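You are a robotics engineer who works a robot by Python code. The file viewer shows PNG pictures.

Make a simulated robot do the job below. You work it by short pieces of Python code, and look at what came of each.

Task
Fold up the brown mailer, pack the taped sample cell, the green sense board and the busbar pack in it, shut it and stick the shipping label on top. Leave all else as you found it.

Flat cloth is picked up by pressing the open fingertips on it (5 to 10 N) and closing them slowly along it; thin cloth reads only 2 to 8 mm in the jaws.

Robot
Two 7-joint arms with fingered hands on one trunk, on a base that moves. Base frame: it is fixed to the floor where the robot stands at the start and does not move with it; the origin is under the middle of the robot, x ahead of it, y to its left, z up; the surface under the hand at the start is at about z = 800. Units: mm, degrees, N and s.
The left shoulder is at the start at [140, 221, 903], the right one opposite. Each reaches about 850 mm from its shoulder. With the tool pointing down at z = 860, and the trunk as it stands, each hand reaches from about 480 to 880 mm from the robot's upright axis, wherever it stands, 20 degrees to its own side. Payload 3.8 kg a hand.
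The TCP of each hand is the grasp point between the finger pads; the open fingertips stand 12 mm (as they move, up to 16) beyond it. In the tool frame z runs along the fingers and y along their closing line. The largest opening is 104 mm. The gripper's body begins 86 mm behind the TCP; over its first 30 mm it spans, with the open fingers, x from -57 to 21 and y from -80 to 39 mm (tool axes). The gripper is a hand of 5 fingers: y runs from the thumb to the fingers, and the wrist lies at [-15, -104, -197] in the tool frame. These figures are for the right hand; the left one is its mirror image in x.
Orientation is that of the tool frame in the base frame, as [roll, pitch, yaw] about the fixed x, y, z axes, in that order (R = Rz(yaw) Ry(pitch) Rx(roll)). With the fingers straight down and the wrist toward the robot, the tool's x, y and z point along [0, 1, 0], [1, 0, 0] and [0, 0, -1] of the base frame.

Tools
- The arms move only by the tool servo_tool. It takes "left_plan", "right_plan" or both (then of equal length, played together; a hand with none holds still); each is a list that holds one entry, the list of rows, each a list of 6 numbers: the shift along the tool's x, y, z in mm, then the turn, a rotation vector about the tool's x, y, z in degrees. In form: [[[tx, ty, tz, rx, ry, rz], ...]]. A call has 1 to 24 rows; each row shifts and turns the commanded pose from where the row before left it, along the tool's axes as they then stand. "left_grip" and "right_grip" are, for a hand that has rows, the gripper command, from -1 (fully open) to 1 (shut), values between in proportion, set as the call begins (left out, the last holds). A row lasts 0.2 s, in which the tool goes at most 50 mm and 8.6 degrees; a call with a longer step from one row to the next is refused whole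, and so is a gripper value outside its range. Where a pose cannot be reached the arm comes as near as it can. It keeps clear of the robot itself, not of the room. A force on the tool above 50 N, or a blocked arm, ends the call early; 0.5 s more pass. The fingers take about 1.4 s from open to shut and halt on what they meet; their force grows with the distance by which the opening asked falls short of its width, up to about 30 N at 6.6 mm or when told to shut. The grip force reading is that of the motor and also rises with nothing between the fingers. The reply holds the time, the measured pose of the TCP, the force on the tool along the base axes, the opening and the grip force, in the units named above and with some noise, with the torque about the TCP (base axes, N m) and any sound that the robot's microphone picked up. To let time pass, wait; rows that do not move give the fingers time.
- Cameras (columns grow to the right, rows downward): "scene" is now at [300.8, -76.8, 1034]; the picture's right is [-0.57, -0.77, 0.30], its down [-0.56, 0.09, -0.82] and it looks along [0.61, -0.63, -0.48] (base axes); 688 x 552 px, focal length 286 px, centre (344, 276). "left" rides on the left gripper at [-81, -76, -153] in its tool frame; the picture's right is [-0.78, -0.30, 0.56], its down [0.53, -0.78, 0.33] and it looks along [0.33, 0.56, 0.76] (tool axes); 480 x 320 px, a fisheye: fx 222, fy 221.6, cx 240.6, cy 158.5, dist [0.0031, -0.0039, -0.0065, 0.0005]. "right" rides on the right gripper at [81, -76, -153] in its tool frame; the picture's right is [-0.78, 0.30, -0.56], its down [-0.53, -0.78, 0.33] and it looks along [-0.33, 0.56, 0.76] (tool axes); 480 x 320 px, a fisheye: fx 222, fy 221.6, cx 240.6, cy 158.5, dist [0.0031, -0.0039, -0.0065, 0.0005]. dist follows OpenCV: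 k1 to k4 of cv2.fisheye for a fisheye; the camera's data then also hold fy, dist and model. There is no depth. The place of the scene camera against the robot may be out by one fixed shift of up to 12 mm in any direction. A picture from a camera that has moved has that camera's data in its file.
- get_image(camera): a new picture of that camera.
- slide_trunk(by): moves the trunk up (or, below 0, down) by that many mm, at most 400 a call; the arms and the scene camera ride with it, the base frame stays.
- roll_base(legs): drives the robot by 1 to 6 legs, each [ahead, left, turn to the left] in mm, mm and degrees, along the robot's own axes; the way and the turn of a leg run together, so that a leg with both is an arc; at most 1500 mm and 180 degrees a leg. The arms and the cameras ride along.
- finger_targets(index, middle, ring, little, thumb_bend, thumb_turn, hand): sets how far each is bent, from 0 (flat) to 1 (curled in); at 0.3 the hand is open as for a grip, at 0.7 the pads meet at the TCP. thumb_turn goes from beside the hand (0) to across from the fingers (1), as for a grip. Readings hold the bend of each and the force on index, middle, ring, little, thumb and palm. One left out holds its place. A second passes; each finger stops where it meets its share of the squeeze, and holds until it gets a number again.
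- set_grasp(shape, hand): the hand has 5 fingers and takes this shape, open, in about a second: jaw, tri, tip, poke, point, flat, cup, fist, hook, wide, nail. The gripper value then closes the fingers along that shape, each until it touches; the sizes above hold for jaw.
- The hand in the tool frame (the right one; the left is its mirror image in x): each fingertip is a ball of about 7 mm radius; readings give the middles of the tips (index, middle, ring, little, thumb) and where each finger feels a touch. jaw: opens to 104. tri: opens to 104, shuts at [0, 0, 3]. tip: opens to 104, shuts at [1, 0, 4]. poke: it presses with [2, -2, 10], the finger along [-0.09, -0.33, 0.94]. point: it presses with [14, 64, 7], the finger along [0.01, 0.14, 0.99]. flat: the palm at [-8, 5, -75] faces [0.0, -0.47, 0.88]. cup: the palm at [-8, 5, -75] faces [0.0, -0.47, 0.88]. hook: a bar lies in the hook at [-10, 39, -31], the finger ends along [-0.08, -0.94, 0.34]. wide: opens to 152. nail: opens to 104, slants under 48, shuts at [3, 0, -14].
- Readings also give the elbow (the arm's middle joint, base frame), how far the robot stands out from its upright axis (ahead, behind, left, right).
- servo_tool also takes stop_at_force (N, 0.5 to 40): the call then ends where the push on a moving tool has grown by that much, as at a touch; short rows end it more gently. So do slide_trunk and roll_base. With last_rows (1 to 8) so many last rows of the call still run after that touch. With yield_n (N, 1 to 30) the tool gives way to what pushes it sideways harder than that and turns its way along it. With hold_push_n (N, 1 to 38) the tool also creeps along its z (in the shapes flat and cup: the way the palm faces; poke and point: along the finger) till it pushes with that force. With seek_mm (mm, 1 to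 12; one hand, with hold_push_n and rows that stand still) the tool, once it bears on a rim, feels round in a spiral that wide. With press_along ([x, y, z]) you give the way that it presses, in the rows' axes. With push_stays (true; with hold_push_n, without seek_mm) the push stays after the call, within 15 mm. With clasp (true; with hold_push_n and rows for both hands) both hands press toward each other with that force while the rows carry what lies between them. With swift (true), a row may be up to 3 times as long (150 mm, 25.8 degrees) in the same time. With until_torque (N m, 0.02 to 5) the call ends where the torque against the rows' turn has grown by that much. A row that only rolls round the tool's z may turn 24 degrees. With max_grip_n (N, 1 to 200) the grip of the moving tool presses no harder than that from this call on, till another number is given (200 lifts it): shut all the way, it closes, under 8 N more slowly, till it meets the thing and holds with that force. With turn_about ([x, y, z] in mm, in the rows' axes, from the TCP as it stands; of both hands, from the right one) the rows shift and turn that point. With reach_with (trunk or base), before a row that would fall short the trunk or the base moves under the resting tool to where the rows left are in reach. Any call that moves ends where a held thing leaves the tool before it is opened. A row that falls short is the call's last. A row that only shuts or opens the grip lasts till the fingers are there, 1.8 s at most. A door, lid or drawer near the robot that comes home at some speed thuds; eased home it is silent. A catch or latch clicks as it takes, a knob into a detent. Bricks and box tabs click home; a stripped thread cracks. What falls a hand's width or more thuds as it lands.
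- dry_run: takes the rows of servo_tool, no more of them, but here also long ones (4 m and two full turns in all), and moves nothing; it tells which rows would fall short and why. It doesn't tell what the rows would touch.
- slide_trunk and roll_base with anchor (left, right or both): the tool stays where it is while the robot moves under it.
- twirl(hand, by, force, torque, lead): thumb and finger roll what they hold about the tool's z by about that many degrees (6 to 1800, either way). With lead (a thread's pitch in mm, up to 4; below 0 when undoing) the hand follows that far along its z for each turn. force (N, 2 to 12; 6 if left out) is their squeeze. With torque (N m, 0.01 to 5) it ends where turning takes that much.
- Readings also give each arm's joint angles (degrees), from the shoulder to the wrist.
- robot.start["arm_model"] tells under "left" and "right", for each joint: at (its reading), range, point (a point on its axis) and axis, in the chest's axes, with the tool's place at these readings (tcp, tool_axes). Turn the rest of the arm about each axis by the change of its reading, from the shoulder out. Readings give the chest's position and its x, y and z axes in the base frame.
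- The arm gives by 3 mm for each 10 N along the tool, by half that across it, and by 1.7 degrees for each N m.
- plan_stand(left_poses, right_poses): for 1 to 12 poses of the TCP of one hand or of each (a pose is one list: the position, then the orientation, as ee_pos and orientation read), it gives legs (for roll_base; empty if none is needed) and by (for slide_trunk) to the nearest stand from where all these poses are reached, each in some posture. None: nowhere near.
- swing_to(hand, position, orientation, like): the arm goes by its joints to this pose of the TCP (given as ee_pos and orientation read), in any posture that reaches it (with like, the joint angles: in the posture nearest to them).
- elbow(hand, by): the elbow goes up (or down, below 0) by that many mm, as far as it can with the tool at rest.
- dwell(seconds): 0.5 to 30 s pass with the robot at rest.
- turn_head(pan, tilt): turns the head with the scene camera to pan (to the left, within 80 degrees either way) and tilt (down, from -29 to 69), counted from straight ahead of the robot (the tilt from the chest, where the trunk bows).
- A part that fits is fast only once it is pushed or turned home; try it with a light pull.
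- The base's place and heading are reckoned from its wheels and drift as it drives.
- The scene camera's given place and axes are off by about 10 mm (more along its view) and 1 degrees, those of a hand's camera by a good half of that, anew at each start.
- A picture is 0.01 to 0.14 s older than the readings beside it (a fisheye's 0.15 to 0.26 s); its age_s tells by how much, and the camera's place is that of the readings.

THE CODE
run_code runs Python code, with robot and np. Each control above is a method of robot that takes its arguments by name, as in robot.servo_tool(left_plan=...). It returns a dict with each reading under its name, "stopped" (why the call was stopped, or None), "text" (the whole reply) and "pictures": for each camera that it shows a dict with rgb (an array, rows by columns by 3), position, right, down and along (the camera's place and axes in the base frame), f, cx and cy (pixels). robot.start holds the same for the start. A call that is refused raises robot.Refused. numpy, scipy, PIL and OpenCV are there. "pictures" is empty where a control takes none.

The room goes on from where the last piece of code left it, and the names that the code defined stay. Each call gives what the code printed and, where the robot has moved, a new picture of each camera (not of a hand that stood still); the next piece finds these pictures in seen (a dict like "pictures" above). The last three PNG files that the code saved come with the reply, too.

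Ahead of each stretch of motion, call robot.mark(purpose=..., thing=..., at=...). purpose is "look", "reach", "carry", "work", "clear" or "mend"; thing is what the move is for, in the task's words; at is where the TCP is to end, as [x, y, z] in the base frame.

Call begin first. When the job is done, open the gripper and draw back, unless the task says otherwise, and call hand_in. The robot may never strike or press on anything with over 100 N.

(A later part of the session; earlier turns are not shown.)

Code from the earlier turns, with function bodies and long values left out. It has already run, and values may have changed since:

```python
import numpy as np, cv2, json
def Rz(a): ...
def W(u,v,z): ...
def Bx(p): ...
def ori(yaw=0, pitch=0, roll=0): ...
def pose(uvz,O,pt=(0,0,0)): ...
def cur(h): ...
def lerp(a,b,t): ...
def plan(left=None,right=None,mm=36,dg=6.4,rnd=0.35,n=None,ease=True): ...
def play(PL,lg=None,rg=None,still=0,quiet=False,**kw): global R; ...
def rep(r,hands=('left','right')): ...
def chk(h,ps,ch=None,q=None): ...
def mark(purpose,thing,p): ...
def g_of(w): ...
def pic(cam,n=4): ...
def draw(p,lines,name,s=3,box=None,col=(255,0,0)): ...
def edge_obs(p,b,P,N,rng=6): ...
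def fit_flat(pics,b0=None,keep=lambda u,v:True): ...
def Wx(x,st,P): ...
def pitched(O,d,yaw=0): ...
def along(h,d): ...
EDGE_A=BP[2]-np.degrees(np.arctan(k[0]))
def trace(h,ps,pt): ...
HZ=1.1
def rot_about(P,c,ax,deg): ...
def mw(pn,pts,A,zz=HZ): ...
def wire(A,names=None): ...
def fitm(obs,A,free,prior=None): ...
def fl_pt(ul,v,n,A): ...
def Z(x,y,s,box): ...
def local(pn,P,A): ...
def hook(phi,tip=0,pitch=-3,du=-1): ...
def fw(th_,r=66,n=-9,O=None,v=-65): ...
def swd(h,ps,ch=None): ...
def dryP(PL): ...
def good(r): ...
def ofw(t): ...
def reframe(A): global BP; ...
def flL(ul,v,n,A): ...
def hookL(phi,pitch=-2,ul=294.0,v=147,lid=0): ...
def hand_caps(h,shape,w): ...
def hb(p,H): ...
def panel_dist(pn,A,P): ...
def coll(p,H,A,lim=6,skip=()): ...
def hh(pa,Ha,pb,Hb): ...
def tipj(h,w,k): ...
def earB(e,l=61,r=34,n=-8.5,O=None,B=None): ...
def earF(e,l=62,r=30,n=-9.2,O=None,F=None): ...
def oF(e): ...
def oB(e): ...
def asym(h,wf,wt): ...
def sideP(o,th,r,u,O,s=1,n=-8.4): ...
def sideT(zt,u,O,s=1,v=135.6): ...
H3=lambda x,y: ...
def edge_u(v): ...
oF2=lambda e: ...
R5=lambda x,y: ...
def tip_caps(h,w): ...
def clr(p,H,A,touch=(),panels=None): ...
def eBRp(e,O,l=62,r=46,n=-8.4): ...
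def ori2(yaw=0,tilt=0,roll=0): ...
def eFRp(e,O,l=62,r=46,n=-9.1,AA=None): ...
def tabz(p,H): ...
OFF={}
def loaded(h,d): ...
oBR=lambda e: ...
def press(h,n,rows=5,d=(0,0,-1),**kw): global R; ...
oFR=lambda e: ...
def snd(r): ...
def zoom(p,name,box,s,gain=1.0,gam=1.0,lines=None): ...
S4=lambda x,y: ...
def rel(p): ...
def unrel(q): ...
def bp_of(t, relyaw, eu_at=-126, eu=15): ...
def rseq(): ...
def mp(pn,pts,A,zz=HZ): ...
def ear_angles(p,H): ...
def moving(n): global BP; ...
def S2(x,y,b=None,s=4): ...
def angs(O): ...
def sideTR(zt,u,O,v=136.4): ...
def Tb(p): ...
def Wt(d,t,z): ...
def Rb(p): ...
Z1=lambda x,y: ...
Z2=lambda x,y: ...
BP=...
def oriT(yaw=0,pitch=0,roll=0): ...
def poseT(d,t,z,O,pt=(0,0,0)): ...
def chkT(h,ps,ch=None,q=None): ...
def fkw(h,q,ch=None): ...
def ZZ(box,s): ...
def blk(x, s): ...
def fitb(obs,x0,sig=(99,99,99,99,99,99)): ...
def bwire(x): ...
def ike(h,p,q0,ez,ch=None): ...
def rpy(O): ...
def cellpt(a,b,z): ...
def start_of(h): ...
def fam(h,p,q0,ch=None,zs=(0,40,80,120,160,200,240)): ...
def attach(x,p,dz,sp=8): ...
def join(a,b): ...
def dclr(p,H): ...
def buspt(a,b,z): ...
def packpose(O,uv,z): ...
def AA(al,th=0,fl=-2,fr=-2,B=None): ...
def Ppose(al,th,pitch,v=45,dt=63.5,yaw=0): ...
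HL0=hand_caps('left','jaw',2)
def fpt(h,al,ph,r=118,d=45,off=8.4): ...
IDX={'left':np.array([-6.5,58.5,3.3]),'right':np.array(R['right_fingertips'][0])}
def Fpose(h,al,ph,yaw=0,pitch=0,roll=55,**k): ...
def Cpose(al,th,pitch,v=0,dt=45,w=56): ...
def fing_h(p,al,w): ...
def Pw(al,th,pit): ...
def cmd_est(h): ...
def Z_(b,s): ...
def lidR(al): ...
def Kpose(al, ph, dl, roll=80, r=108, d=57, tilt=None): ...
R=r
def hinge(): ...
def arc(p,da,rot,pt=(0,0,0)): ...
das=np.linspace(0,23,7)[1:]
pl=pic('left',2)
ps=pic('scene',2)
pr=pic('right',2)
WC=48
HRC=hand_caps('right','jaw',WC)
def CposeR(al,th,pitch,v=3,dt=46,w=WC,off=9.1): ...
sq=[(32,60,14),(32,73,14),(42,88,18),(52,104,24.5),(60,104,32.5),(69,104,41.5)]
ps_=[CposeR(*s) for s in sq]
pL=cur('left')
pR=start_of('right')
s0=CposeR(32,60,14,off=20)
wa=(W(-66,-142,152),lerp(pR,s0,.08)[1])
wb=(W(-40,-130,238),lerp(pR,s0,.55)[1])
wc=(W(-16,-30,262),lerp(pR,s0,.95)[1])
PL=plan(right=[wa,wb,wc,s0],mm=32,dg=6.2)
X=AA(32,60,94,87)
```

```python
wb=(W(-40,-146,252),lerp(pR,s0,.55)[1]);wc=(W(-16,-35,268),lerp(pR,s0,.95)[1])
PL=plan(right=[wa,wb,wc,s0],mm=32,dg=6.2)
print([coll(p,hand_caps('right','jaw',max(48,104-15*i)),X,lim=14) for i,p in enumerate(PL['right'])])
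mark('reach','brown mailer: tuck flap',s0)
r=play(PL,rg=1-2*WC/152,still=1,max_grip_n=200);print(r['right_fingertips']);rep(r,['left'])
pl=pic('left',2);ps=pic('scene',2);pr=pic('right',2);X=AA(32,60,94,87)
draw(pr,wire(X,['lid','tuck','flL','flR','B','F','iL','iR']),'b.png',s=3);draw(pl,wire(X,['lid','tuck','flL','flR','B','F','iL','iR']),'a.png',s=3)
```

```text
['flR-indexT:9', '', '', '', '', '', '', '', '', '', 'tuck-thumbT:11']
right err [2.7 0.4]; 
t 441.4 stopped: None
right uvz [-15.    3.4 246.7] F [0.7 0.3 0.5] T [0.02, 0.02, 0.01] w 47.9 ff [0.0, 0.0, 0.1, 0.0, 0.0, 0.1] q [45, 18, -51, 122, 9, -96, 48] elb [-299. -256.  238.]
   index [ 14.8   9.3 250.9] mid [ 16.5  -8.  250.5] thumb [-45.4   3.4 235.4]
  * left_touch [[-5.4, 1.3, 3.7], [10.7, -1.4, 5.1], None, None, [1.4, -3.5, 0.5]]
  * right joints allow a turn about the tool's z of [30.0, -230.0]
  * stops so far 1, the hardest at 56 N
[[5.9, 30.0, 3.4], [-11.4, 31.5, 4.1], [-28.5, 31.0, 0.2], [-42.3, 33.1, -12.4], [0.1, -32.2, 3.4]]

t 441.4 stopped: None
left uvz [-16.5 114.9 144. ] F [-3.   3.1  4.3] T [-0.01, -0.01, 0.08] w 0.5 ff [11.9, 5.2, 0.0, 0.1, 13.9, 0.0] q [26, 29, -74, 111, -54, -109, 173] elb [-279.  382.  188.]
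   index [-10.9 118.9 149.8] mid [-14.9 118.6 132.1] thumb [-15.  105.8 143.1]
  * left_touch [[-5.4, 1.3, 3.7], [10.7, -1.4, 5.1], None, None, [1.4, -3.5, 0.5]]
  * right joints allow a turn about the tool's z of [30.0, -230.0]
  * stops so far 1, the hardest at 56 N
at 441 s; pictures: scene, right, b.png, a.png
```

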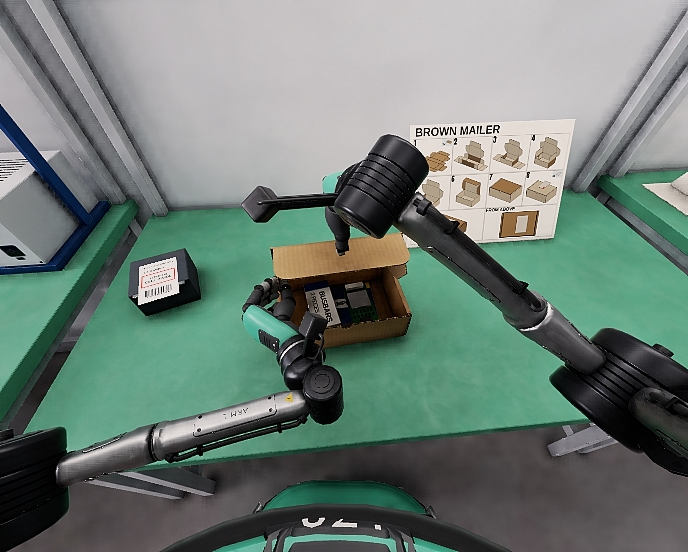

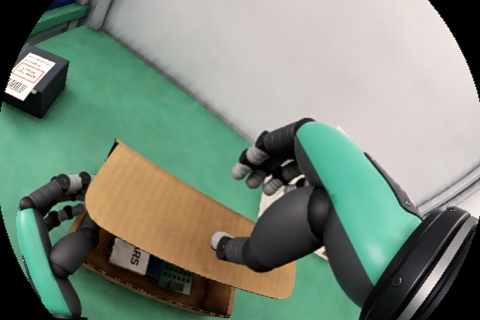

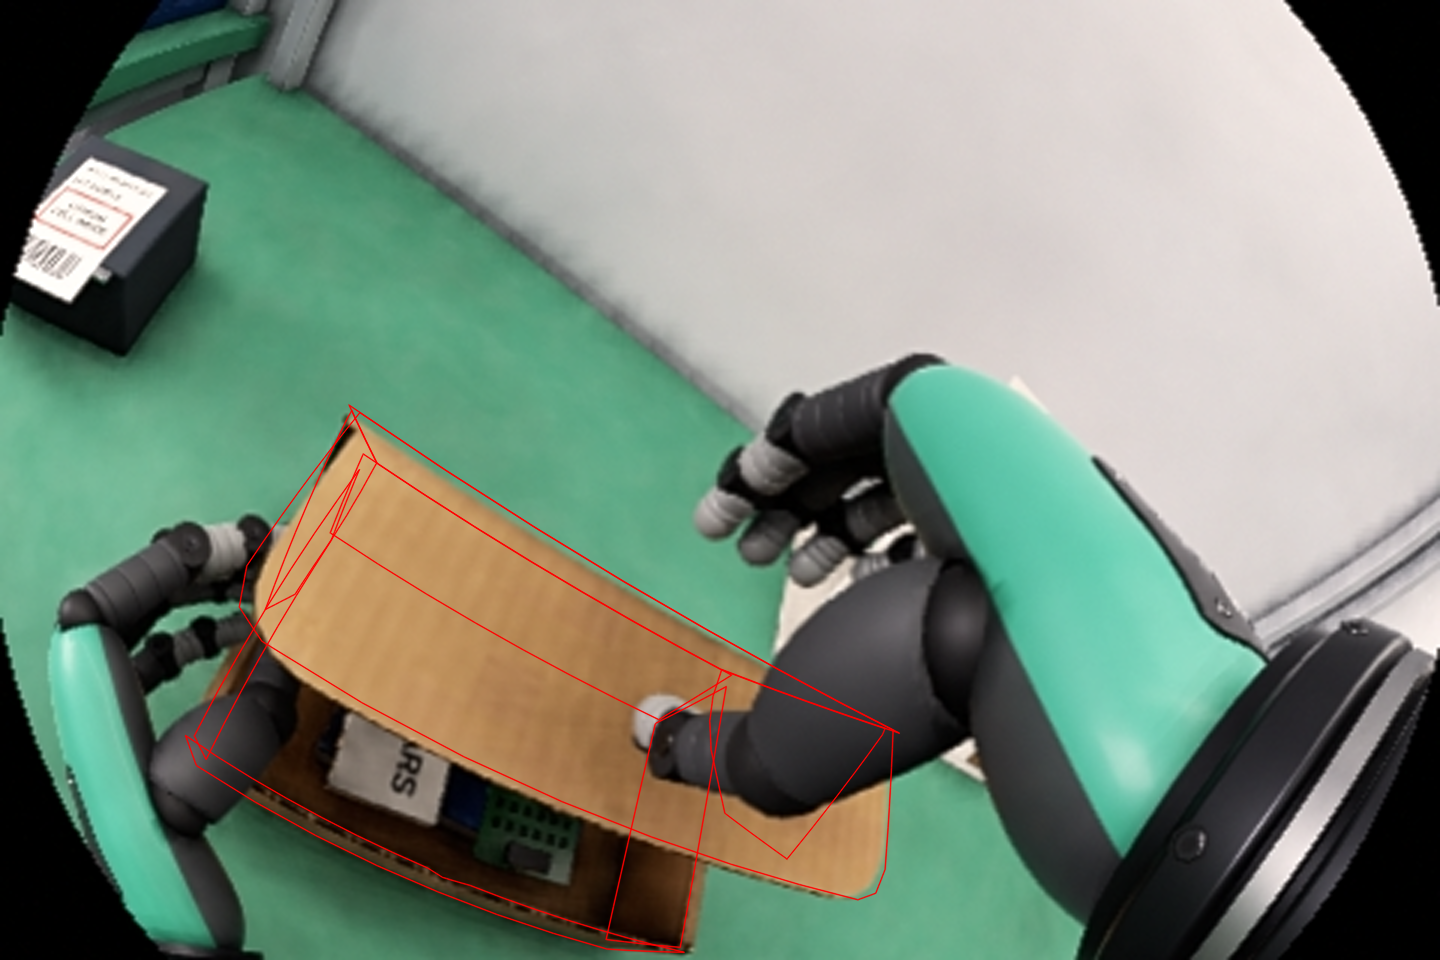

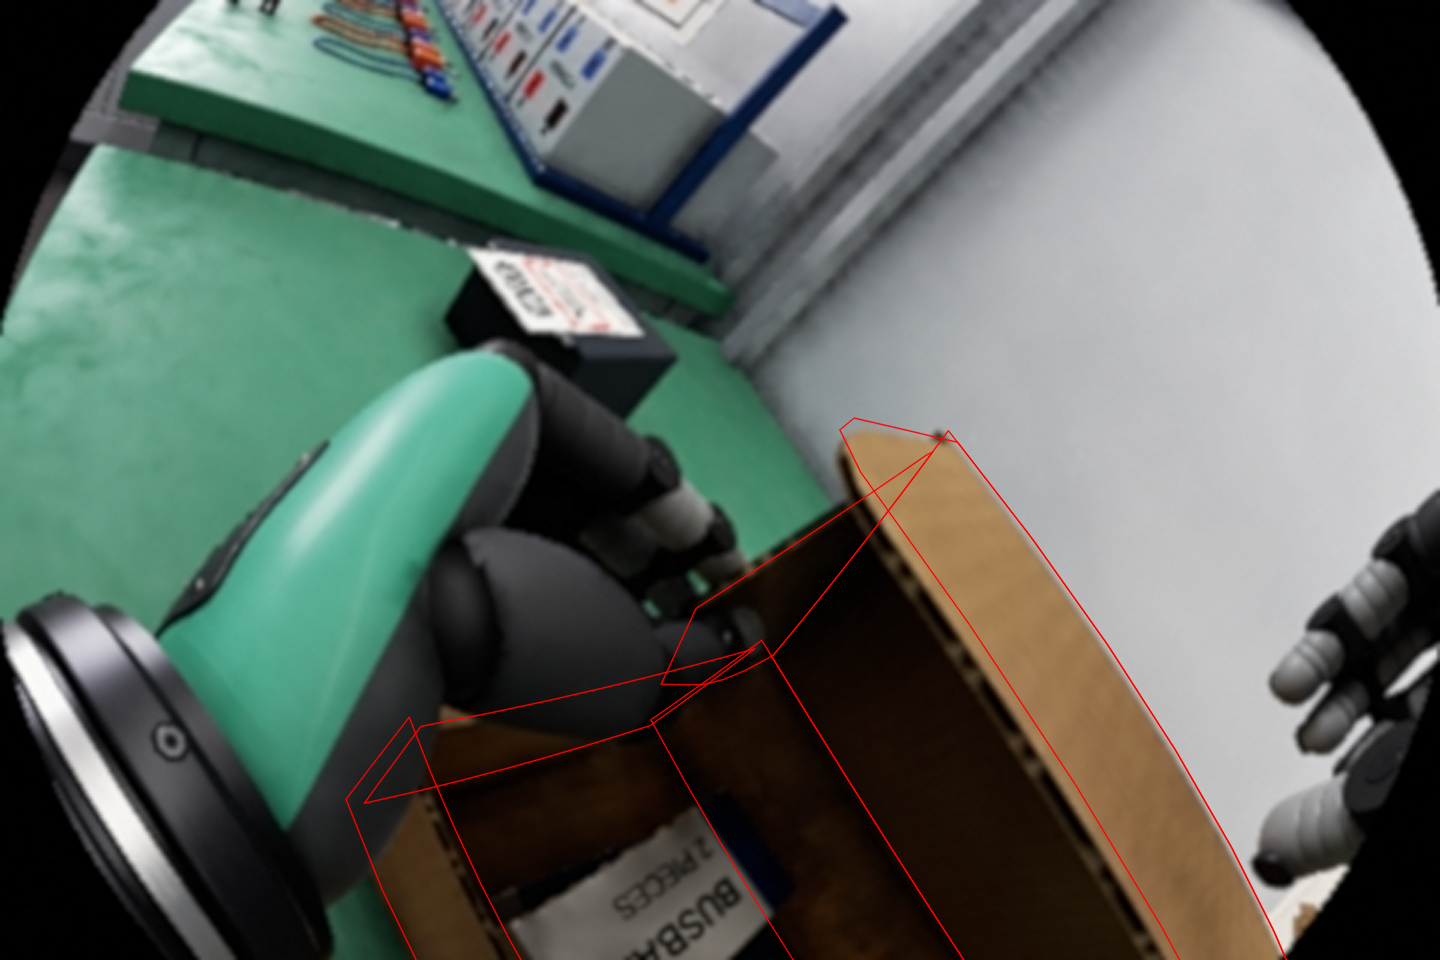

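```python
s1=CposeR(32.7,77,15)
mark('work','brown mailer: fold the tuck flap and shut the lid',s1)
r=play(plan(right=[CposeR(32.7,60,14.3),s1],mm=8,dg=3),still=2);rep(r,['left'])
LY=18.6
def labpt(a,b,z): return Wt(282.5,357.4,z)+Rz(EDGE_A+LY)@np.array([a,b,0.])
OLab=oriT(LY,56,0)
plab0=(labpt(-52,0,96),OLab)
OFF['left']=(R,cmd_est('left'));pL=start_of('left')
e1=(pL[0]+Rz(BP[2])@np.array([-10,5,0.]),pL[1]);e2=(pL[0]+Rz(BP[2])@np.array([-48,22,2.]),lerp(pL,plab0,.06)[1])
e3=(W(-85,230,140),lerp(pL,plab0,.6)[1])
PL=plan(left=[e1,e2,e3,plab0],mm=30,dg=6.2)
PL['left']=[lerp(pL,e1,.1),lerp(pL,e1,.25)]+PL['left']
X=AA(31,80,87,87);pR=cur('right');HL40=hand_caps('left','jaw',40)
for p in PL['left']: print(Bx(p[0]).round(),coll(p,HL40,X,lim=10),'|',dclr(p,HL40),hh(p,HL40,pR,HRC))
print(dryP(PL));q=chkT('left',PL['left'][3::4]+[plab0])
```

```text
right err [0.7 0.2]; 
t 442.8 stopped: None
right uvz [-14.6   3.7 219.3] F [ 0.6 -0.8  1.3] T [0.01, 0.02, 0.05] w 47.0 ff [0.0, 0.0, 0.1, 0.0, 1.8, 0.0] q [42, 20, -53, 122, 6, -92, 50] elb [-317. -261.  226.]
   index [ 15.3   9.6 223.7] mid [ 16.9  -7.7 223.4] thumb [-44.    3.9 208.8]
  * left_mean force [-2.75, 4.13, 2.8]
  * left_touch [[-5.9, 1.3, 3.8], [10.5, -2.1, 4.8], None, None, [1.2, -4.0, 0.9]]
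  * right_mean force [-0.4, -0.49, 1.96]
  * right_touch [None, None, None, None, [4.6, -34.8, 11.9]]
  * right joints allow a turn about the tool's z of [40.0, -230.0]
  * stops so far 1, the hardest at 56 N

t 442.8 stopped: None
left uvz [-16.2 113.9 143.3] F [-3.   4.1  1.9] T [-0.07, -0.02, 0.07] w 0.9 ff [12.2, 5.1, 0.0, 0.1, 13.9, 0.1] q [26, 29, -74, 111, -54, -109, 173] elb [-279.  382.  188.]
   index [-10.7 117.9 149.1] mid [-14.  117.2 130. ] thumb [-14.7 104.8 142.4]
  * left_mean force [-2.75, 4.13, 2.8]
  * left_touch [[-5.9, 1.3, 3.8], [10.5, -2.1, 4.8], None, None, [1.2, -4.0, 0.9]]
  * right_mean force [-0.4, -0.49, 1.96]
  * right_touch [None, None, None, None, [4.6, -34.8, 11.9]]
  * right joints allow a turn about the tool's z of [40.0, -230.0]
  * stops so far 1, the hardest at 56 N
[-16. 114. 143.]  | 187 cam/cam:71
[-18. 114. 143.]  | 187 cam/cam:71
[-34. 122. 143.]  | 187 cam/cam:77
[-54. 132. 144.]  | 190 cam/cam:86
[-63. 145. 144.]  | 184 cam/cam:92
[-68. 159. 144.]  | 176 cam/cam:97
[-72. 174. 143.]  | 168 cam/cam:103
[-76. 190. 142.]  | 161 cam/cam:110
[-79. 208. 141.]  | 154 cam/cam:120
[-77. 228. 138.]  | 145 cam/cam:131
[-70. 250. 132.]  | 130 cam/cam:144
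[-57. 274. 124.]  | 109 cam/cam:159
[-43. 296. 116.]  | 90 cam/cam:176
[-30. 316. 108.]  | 72 cam/cam:194
[-19. 333. 102.]  | 56 cam/cam:211
[ -9. 349.  96.]  | 44 cam/cam:228
16 rows; every row is in reach
left shoulder-wrist 320 401; 
True
left err 0.0 [  23.   33.  -77.  117.  -57. -113.  169.] elb [-54. 373. 192.] wr [ -8.  49. 161.] sw 373
left err 0.0 [  22.   47.  -82.  126.  -60. -113.  149.] elb [-67. 432. 226.] wr [-35. 111. 158.] sw 334
left err 0.0 [  25.   64.  -85.  128.  -58. -104.  133.] elb [-78. 491. 292.] wr [-24. 202. 144.] sw 326
left err 0.0 [ 28.  73. -85. 119. -56. -91. 126.] elb [-85. 513. 333.] wr [ 18. 284. 120.] sw 365
left err 0.0 [ 28.  73. -85. 119. -56. -91. 126.] elb [-85. 513. 333.] wr [ 18. 284. 120.] sw 365
at 443 s; pictures: scene, right
```

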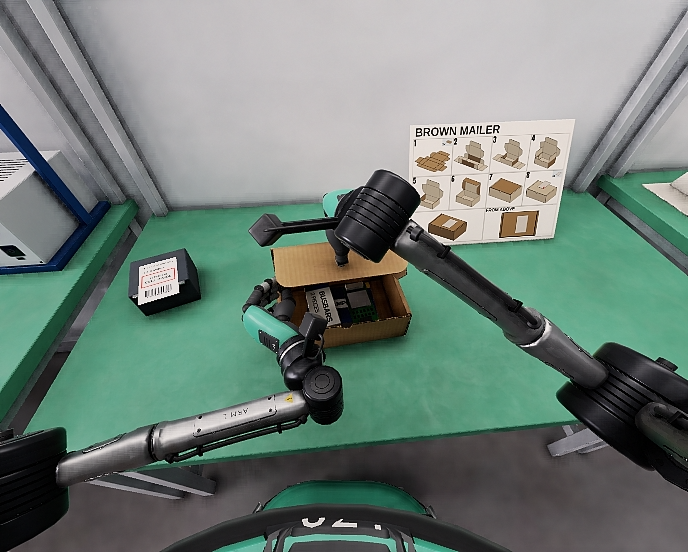

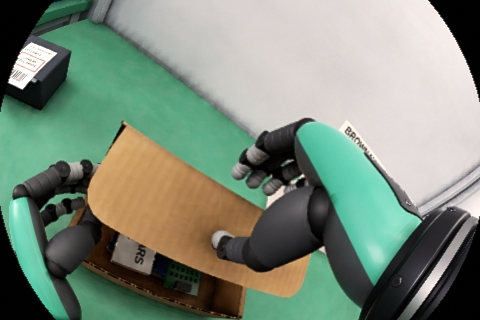

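```python
PL['left']=[lerp(pL,e1,.05)]+PL['left']
mark('clear','brown mailer: left flap of the lid',plab0)
r=play(PL,lg=g_of(44),still=1,max_grip_n=200);rep(r,['right'])
pl=pic('left',2);ps=pic('scene',2);pr=pic('right',2);X=AA(32,78,87,87)
draw(pr,wire(X,['lid','tuck','flL','flR','B','F','iL','iR']),'b.png',s=3);draw(ps,wire(X),'c.png',s=4,box=(220,150,500,360))
```

```text
left err [5.1 0.6]; 
t 449.3 stopped: None
left uvz [ -7.  344.8  94.9] F [-0.7  0.8  0.6] T [0.04, -0.01, 0.0] w 43.4 ff [0.0, 0.1, 0.0, 0.1, 0.0, 0.0] q [1, 69, -54, 119, -62, -83, 122] elb [-352.  544.  307.]
   index [ 14.1 343.6 117.2] mid [  9.5 360.4 116.3] thumb [-21.5 340.5  68.7]
  * right_touch [None, None, None, None, [4.1, -36.0, 12.0]]
  * left joints allow a turn about the tool's z of [160.0, -160.0]
  * stops so far 1, the hardest at 56 N

t 449.3 stopped: None
right uvz [-13.1   2.2 219.1] F [-1.  -1.   1.6] T [0.01, 0.04, 0.02] w 47.7 ff [0.0, 0.0, 0.0, 0.0, 1.6, 0.1] q [42, 20, -53, 122, 6, -92, 50] elb [-316. -260.  227.]
   index [ 16.8   8.2 223.4] mid [ 18.5  -9.1 223.1] thumb [-42.4   2.2 208.2]
  * right_touch [None, None, None, None, [4.1, -36.0, 12.0]]
  * left joints allow a turn about the tool's z of [160.0, -160.0]
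  * stops so far 1, the hardest at 56 N
at 449 s; pictures: scene, left, b.png, c.png
```

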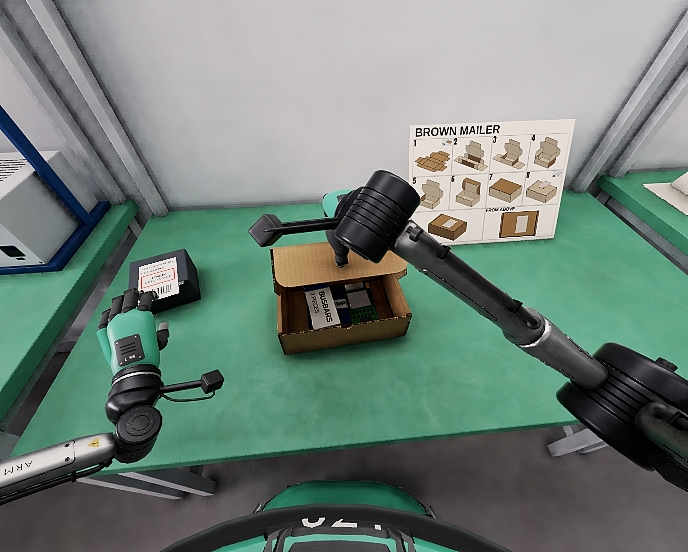

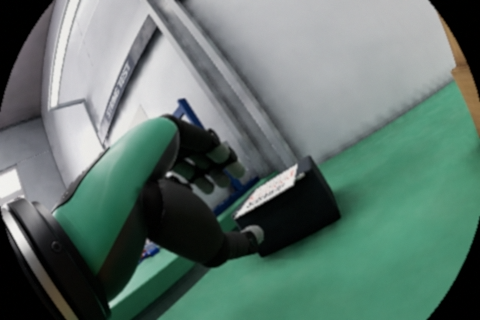

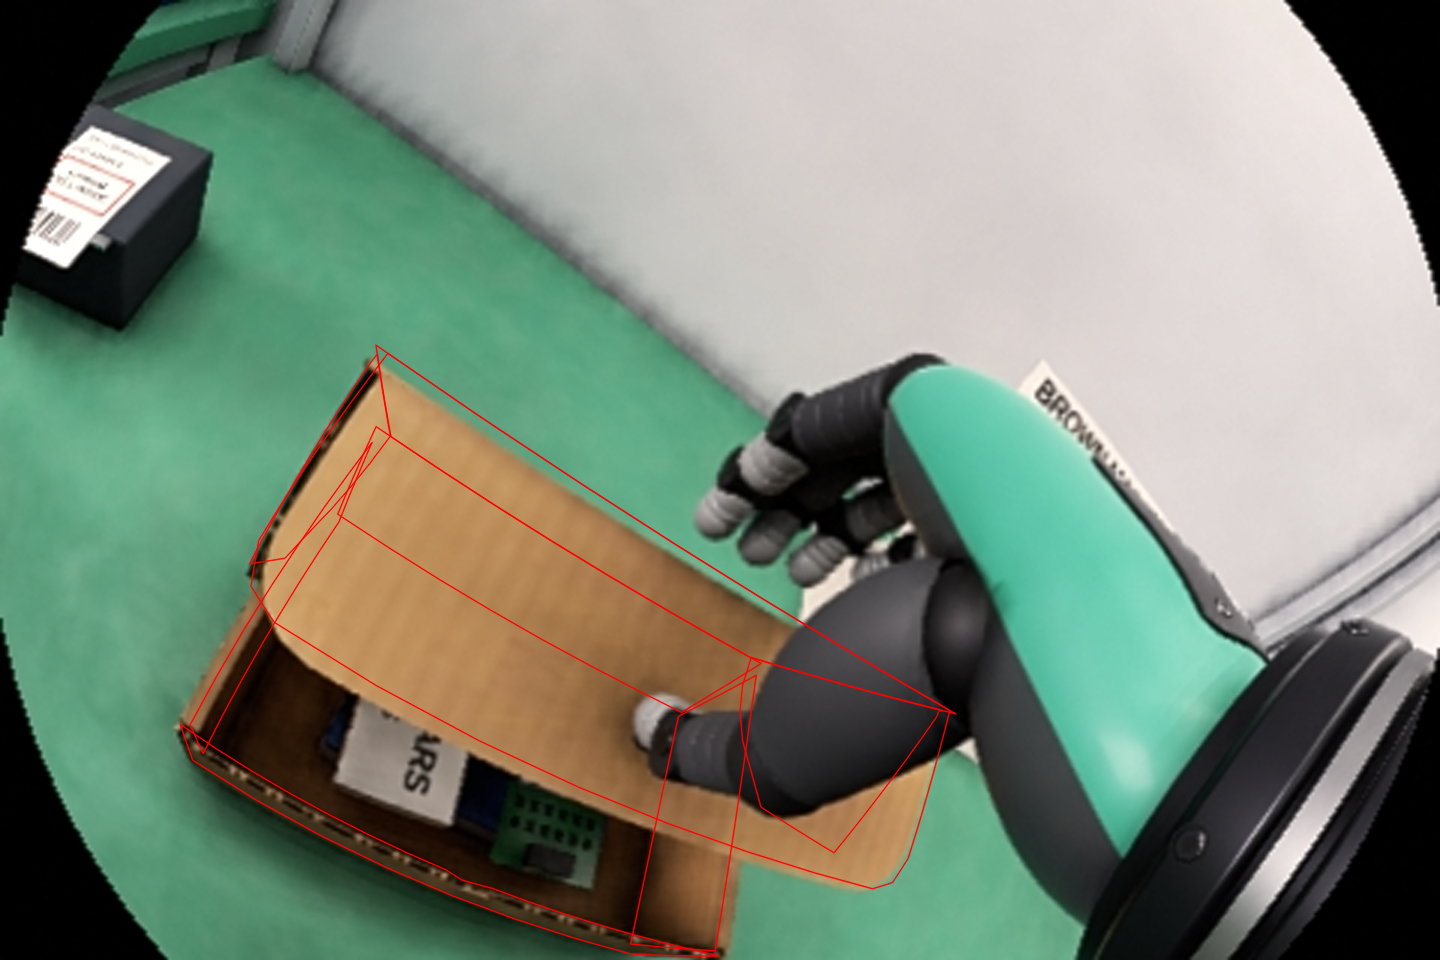

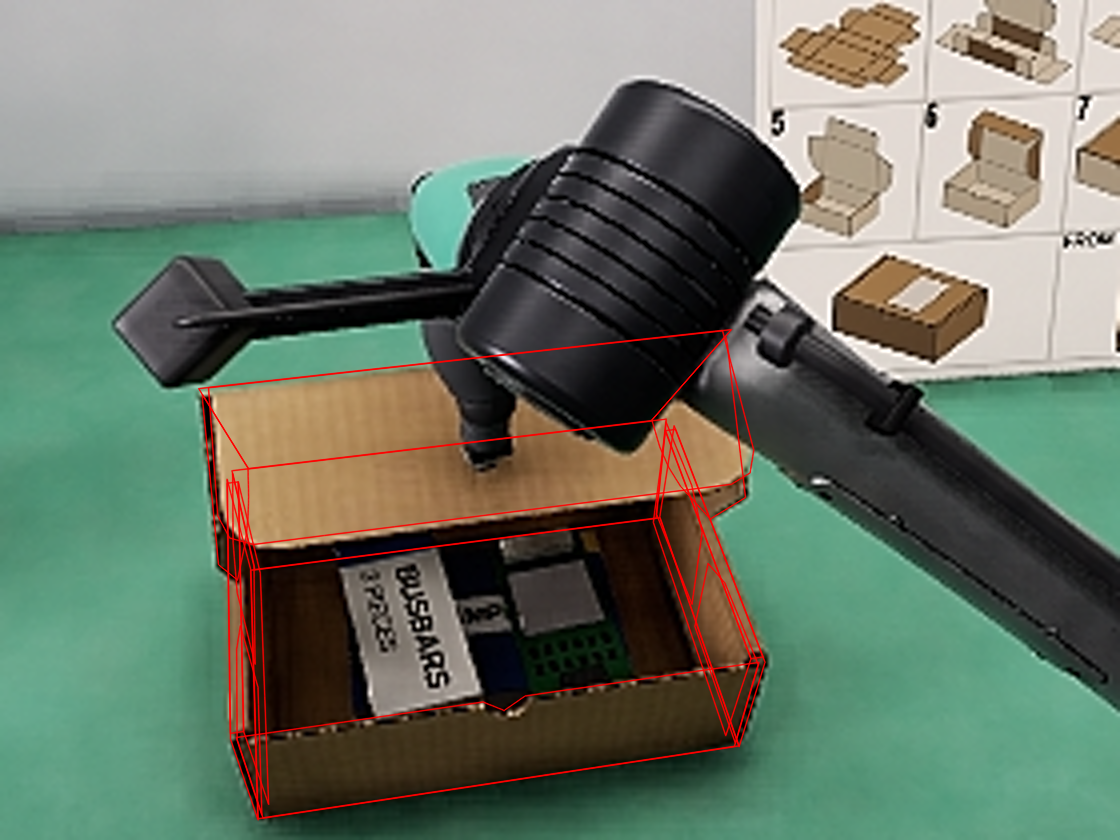

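```python
OFF['right']=(R,cmd_est('right'))
sq=[(43,89,18),(52,104,23.5),(59,106,30.5)]
ws=[CposeR(*s,dt=44,v=2.5,off=8.6) for s in sq]
print([coll(p,HRC,AA(a,t,88,88),lim=2) for (a,t,_),p in zip(sq,ws)])
PL=plan(right=ws,mm=8,dg=3)
mark('work','brown mailer: fold the tuck flap and shut the lid',ws[-1])
r=play(PL,still=2,stop_at_force=9)
ps=pic('scene',2);pr=pic('right',2);X=AA(59,105,88,88)
draw(pr,wire(X,['lid','tuck','flL','flR','B','F','iL','iR']),'b.png',s=3);draw(ps,wire(X),'c.png',s=4,box=(220,150,500,360))
```

```text
['tuck-thumbT:-0', 'lid-indexT:1 lid-middleT:1 tuck-thumbT:-0', 'lid-indexT:1 lid-middleT:1 tuck-thumbT:-1']
right err [2.2 0.2]; 
t 453.2 stopped: None
right uvz [-43.7   3.5 142.5] F [-1.4 -1.6  5.2] T [-0.02, 0.02, 0.03] w 48.4 ff [1.4, 1.5, 0.0, 0.1, 2.8, 0.0] q [28, 30, -65, 125, -24, -73, 65] elb [-391. -292.  198.]
   index [-15.    9.4 154.2] mid [-14.5  -7.8 155. ] thumb [-70.2   2.2 124. ]
  * left_mean force [0.33, 0.2, -0.3]
  * right_mean force [-2.11, -0.53, 3.6]
  * right_touch [[6.1, 26.4, 6.7], [-10.3, 26.1, 6.9], None, None, [-1.4, -28.3, 7.0]]
  * right joints allow a turn about the tool's z of [80.0, -300.0]
  * stops so far 1, the hardest at 56 N
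at 453 s; pictures: scene, right, b.png, c.png
```

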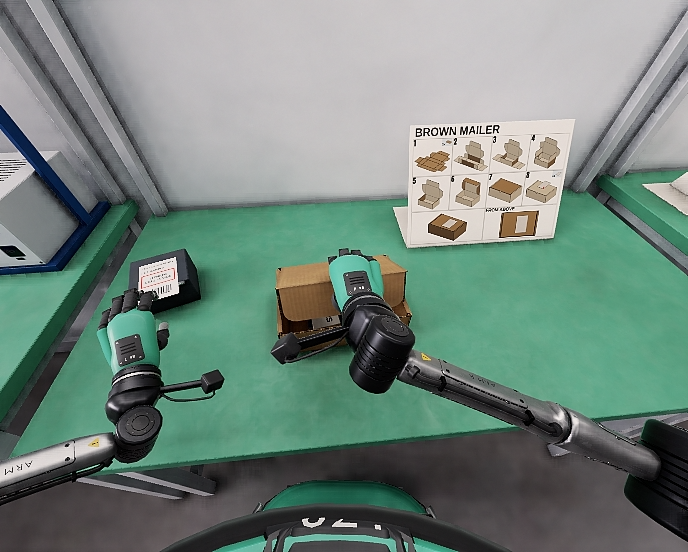

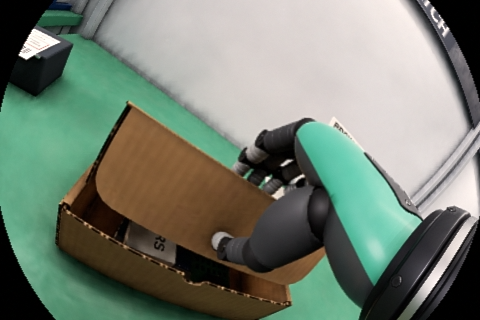

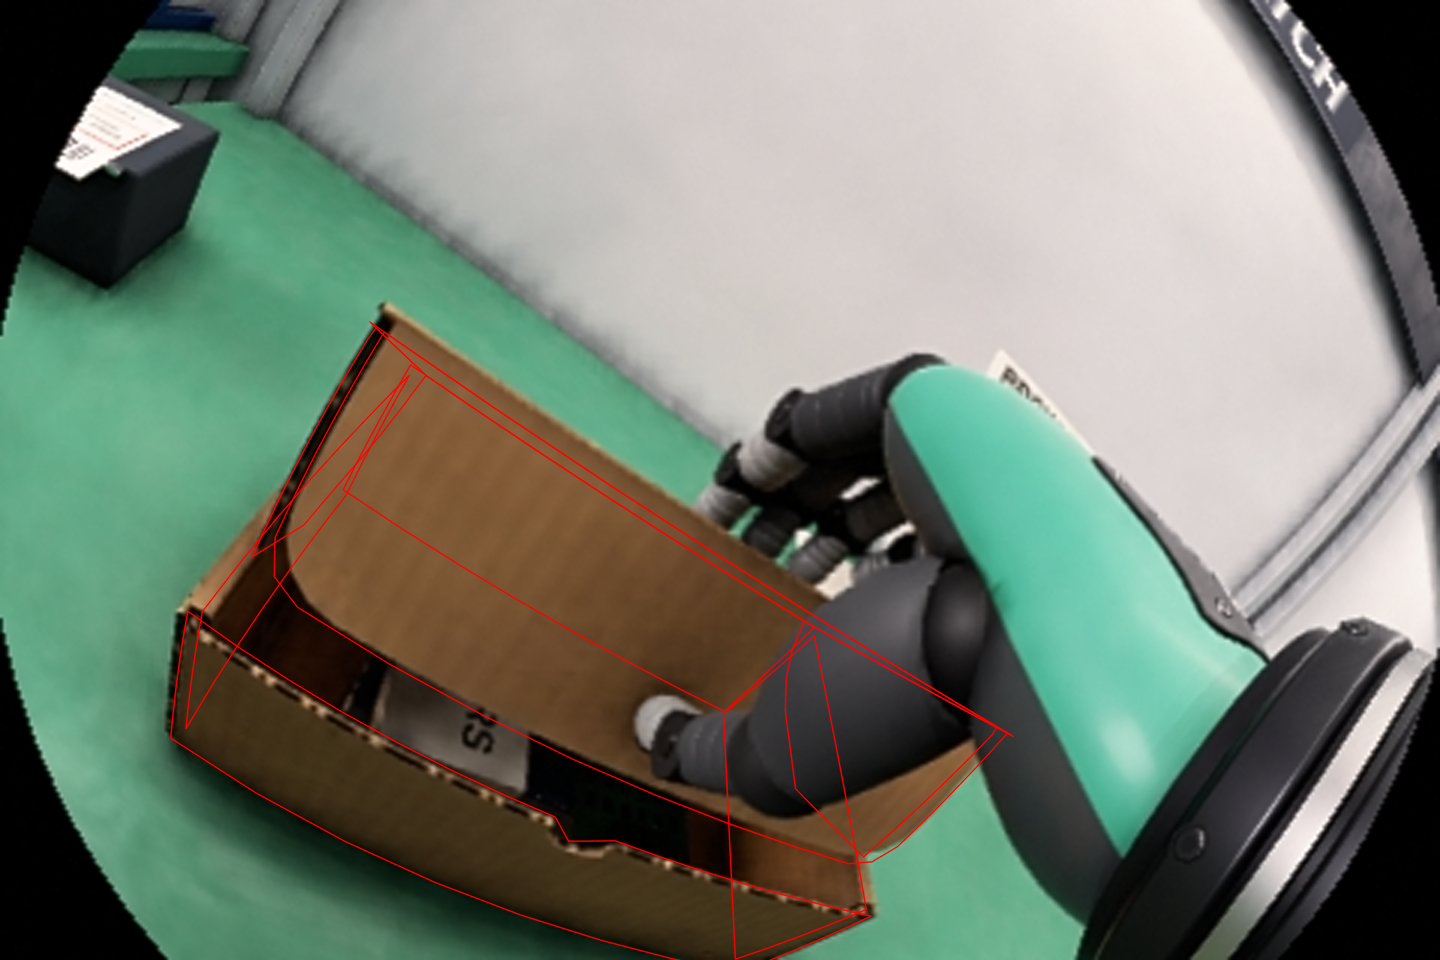

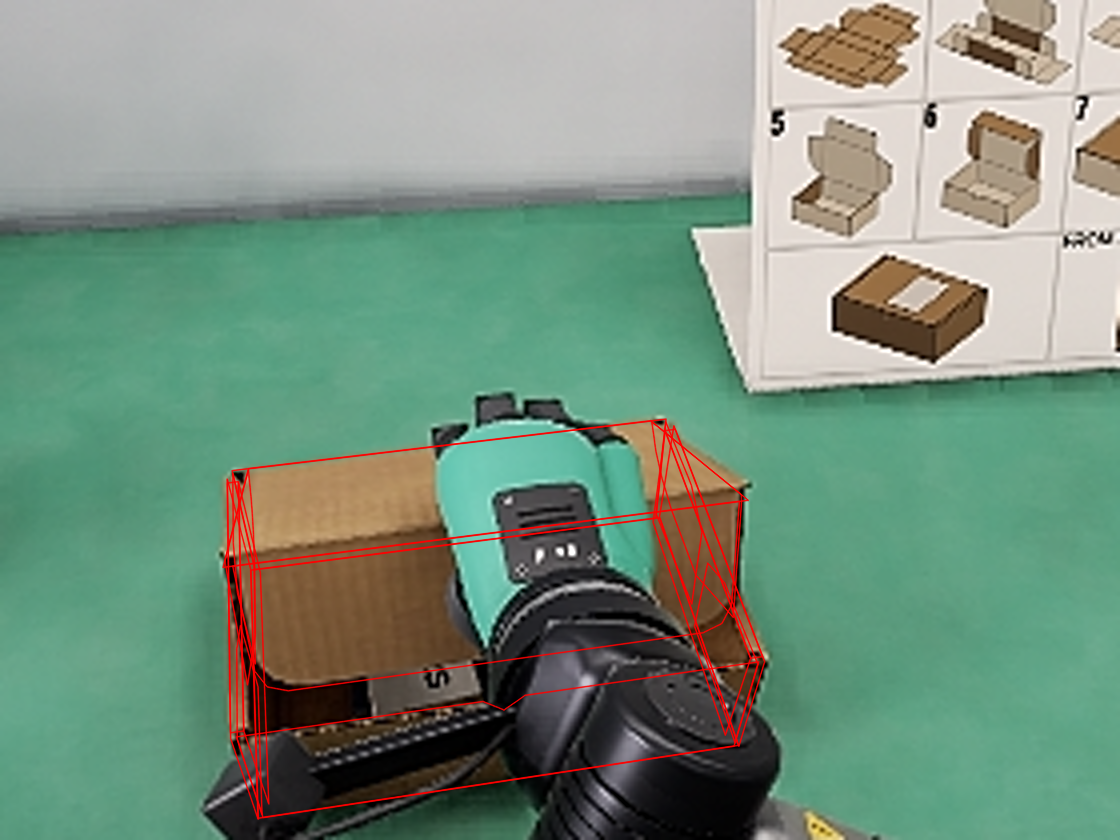

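```python
OFF['right']=(R,cmd_est('right'));pR=start_of('right')
PL={'right':[arc(pR,d,d) for d in np.linspace(0,11.5,6)[1:]]}
print(coll(PL['right'][-1],HRC,AA(69,105,88,88),lim=10,skip=('lid','tuck')))
r=play(PL,still=2,stop_at_force=6)
ps=pic('scene',2);pr=pic('right',2);X=AA(69,105,88,88)
draw(pr,wire(X,['lid','tuck','F']),'b.png',s=3);draw(ps,wire(X),'c.png',s=4,box=(220,150,500,360))
```

```text
F-thumbT:5
right err [2.5 0.4]; 
t 455.4 stopped: None
right uvz [-55.    3.4 112.3] F [-2.1  1.   1.8] T [-0.03, 0.05, -0.02] w 48.6 ff [1.1, 1.5, 0.1, 0.0, 3.5, 0.0] q [21, 33, -70, 121, -47, -65, 79] elb [-427. -299.  192.]
   index [-30.1   9.9 129.8] mid [-28.8  -8.  130.2] thumb [-76.4   3.5  88.7]
  * left_mean force [0.31, -0.45, -0.07]
  * right_mean force [-1.71, 0.28, 1.99]
  * right_touch [[5.5, 25.0, 6.1], [-10.4, 25.7, 6.6], None, None, [0.2, -27.5, 7.8]]
  * right joints allow a turn about the tool's z of [90.0, -120.0]
  * stops so far 1, the hardest at 56 N
at 455 s; pictures: scene, right, b.png, c.png
```

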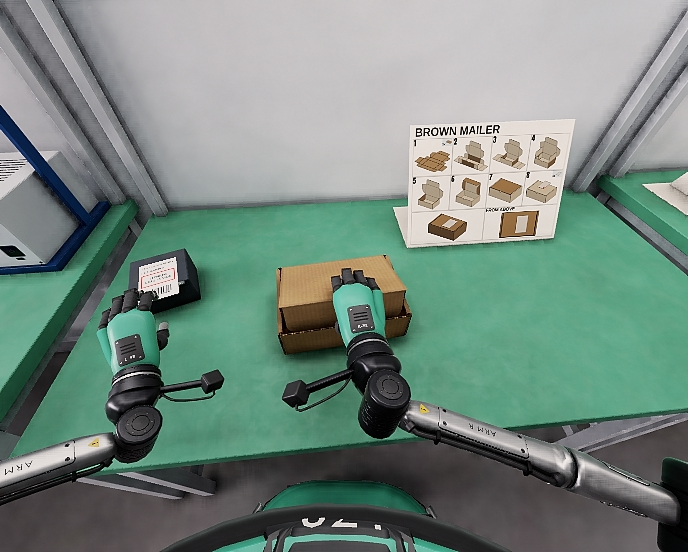

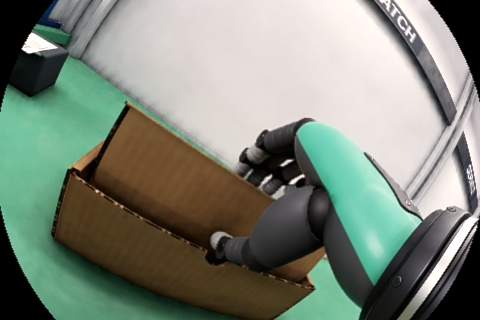

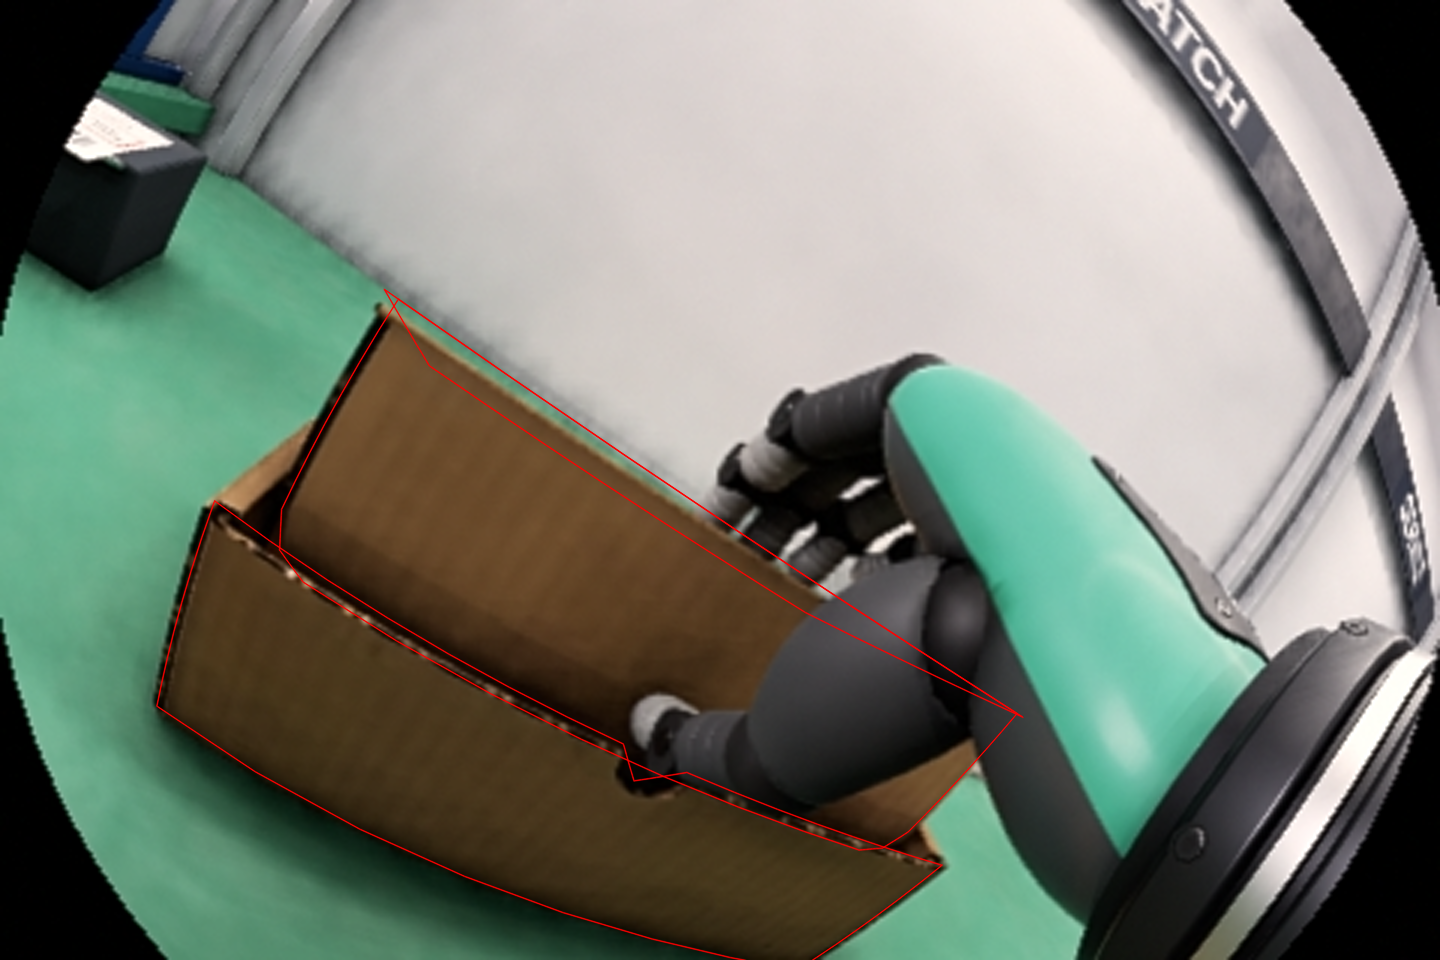

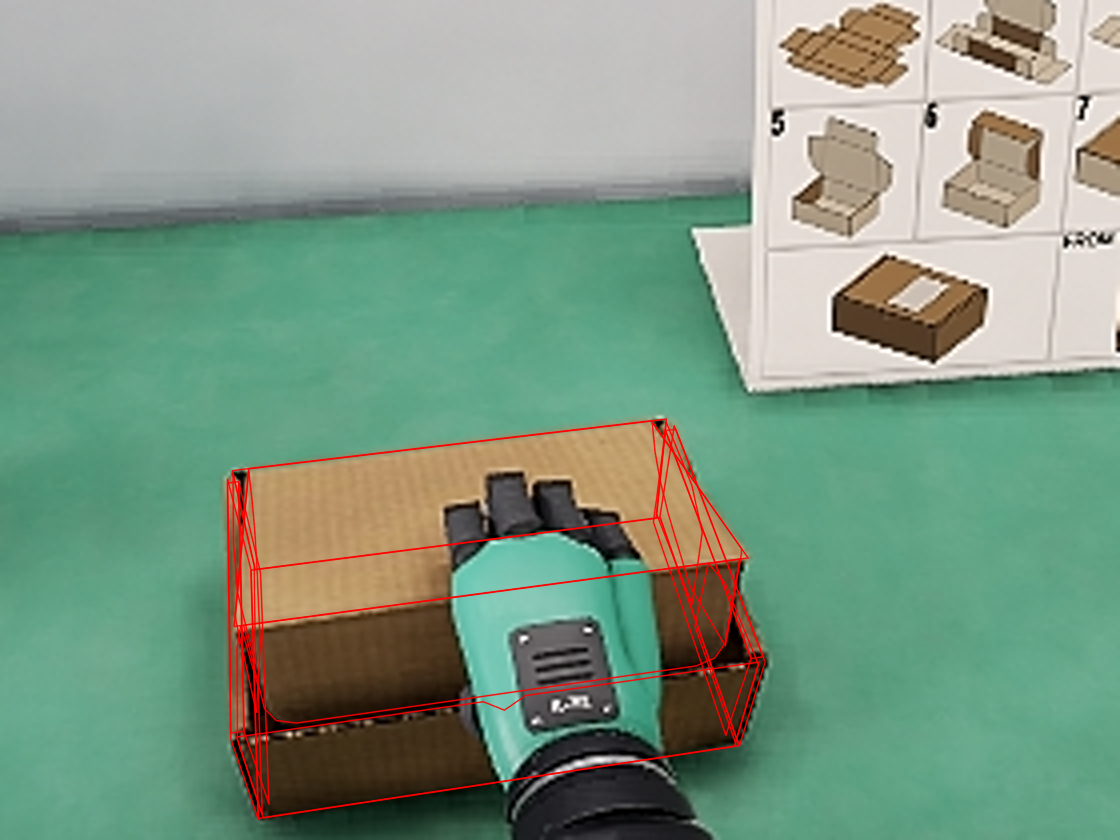

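```python
OFF['right']=(R,cmd_est('right'));pR=start_of('right');FT=(-2.5,31,3.8)
print(angs(pR[1]))
ws=[arc(pR,.6,-10,FT),arc(pR,1.5,-20,FT),arc(pR,8,-30,FT),arc(pR,16.5,-35,FT)]
PL=plan(right=ws,mm=8,dg=5.5,rnd=.4)
for p in PL['right']:
    c=Bx(p[0]+p[1]@np.array(FT));al=90-np.degrees(np.arctan2(c[2]-80,89.5-c[0])-np.arcsin(8.4/np.hypot(c[2]-80,89.5-c[0])))
    print(Bx(p[0]).round(),round(al,1),coll(p,HRC,AA(al,95,88,88),lim=6,skip=('lid',)))
if dryP(PL):
    mark('work','brown mailer: press the lid shut',ws[-1])
    r=play(PL,still=2,stop_at_force=14)
    ps=pic('scene',2);pr=pic('right',2);X=AA(86,88,88,88)
    draw(pr,wire(X,['lid','F']),'b.png',s=3);draw(ps,wire(X,['lid','F']),'c.png',s=4,box=(220,150,500,360))
```

```text
[ 0.02 41.78  0.06]
[-56.   3. 113.] 71.2 F-thumbT:5 tuck-thumbT:-4
[-57.   3. 115.] 71.5 tuck-thumbT:0
[-59.   3. 116.] 71.9 tuck-thumbT:5
[-61.   3. 117.] 73.2 
[-64.   3. 113.] 76.8 
[-67.   3. 106.] 81.4 
[-68.   3.  99.] 84.8 
[-69.   3.  94.] 87.5 
8 rows; every row is in reach
right shoulder-wrist 341 360; 
right err [3.5 0.7]; 
t 457.7 stopped: None
right uvz [-66.6   3.2  96. ] F [ 0.8 -0.   1.5] T [0.0, -0.05, -0.03] w 47.8 ff [0.1, 2.0, 0.1, 0.0, 0.0, 0.0] q [30, 25, -59, 120, 0, -84, 55] elb [-375. -277.  194.]
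   index [-35.3   8.5  95.7] mid [-35.6  -8.7  95.2] thumb [-97.5   3.4  88.6]
  * left_mean force [-0.41, 0.09, -0.19]
  * right_mean force [0.85, -0.19, 2.51]
  * right_touch [None, [-8.8, 28.8, 12.0], None, None, None]
  * right joints allow a turn about the tool's z of [60.0, -240.0]
  * stops so far 1, the hardest at 56 N
at 458 s; pictures: scene, right, b.png, c.png
```

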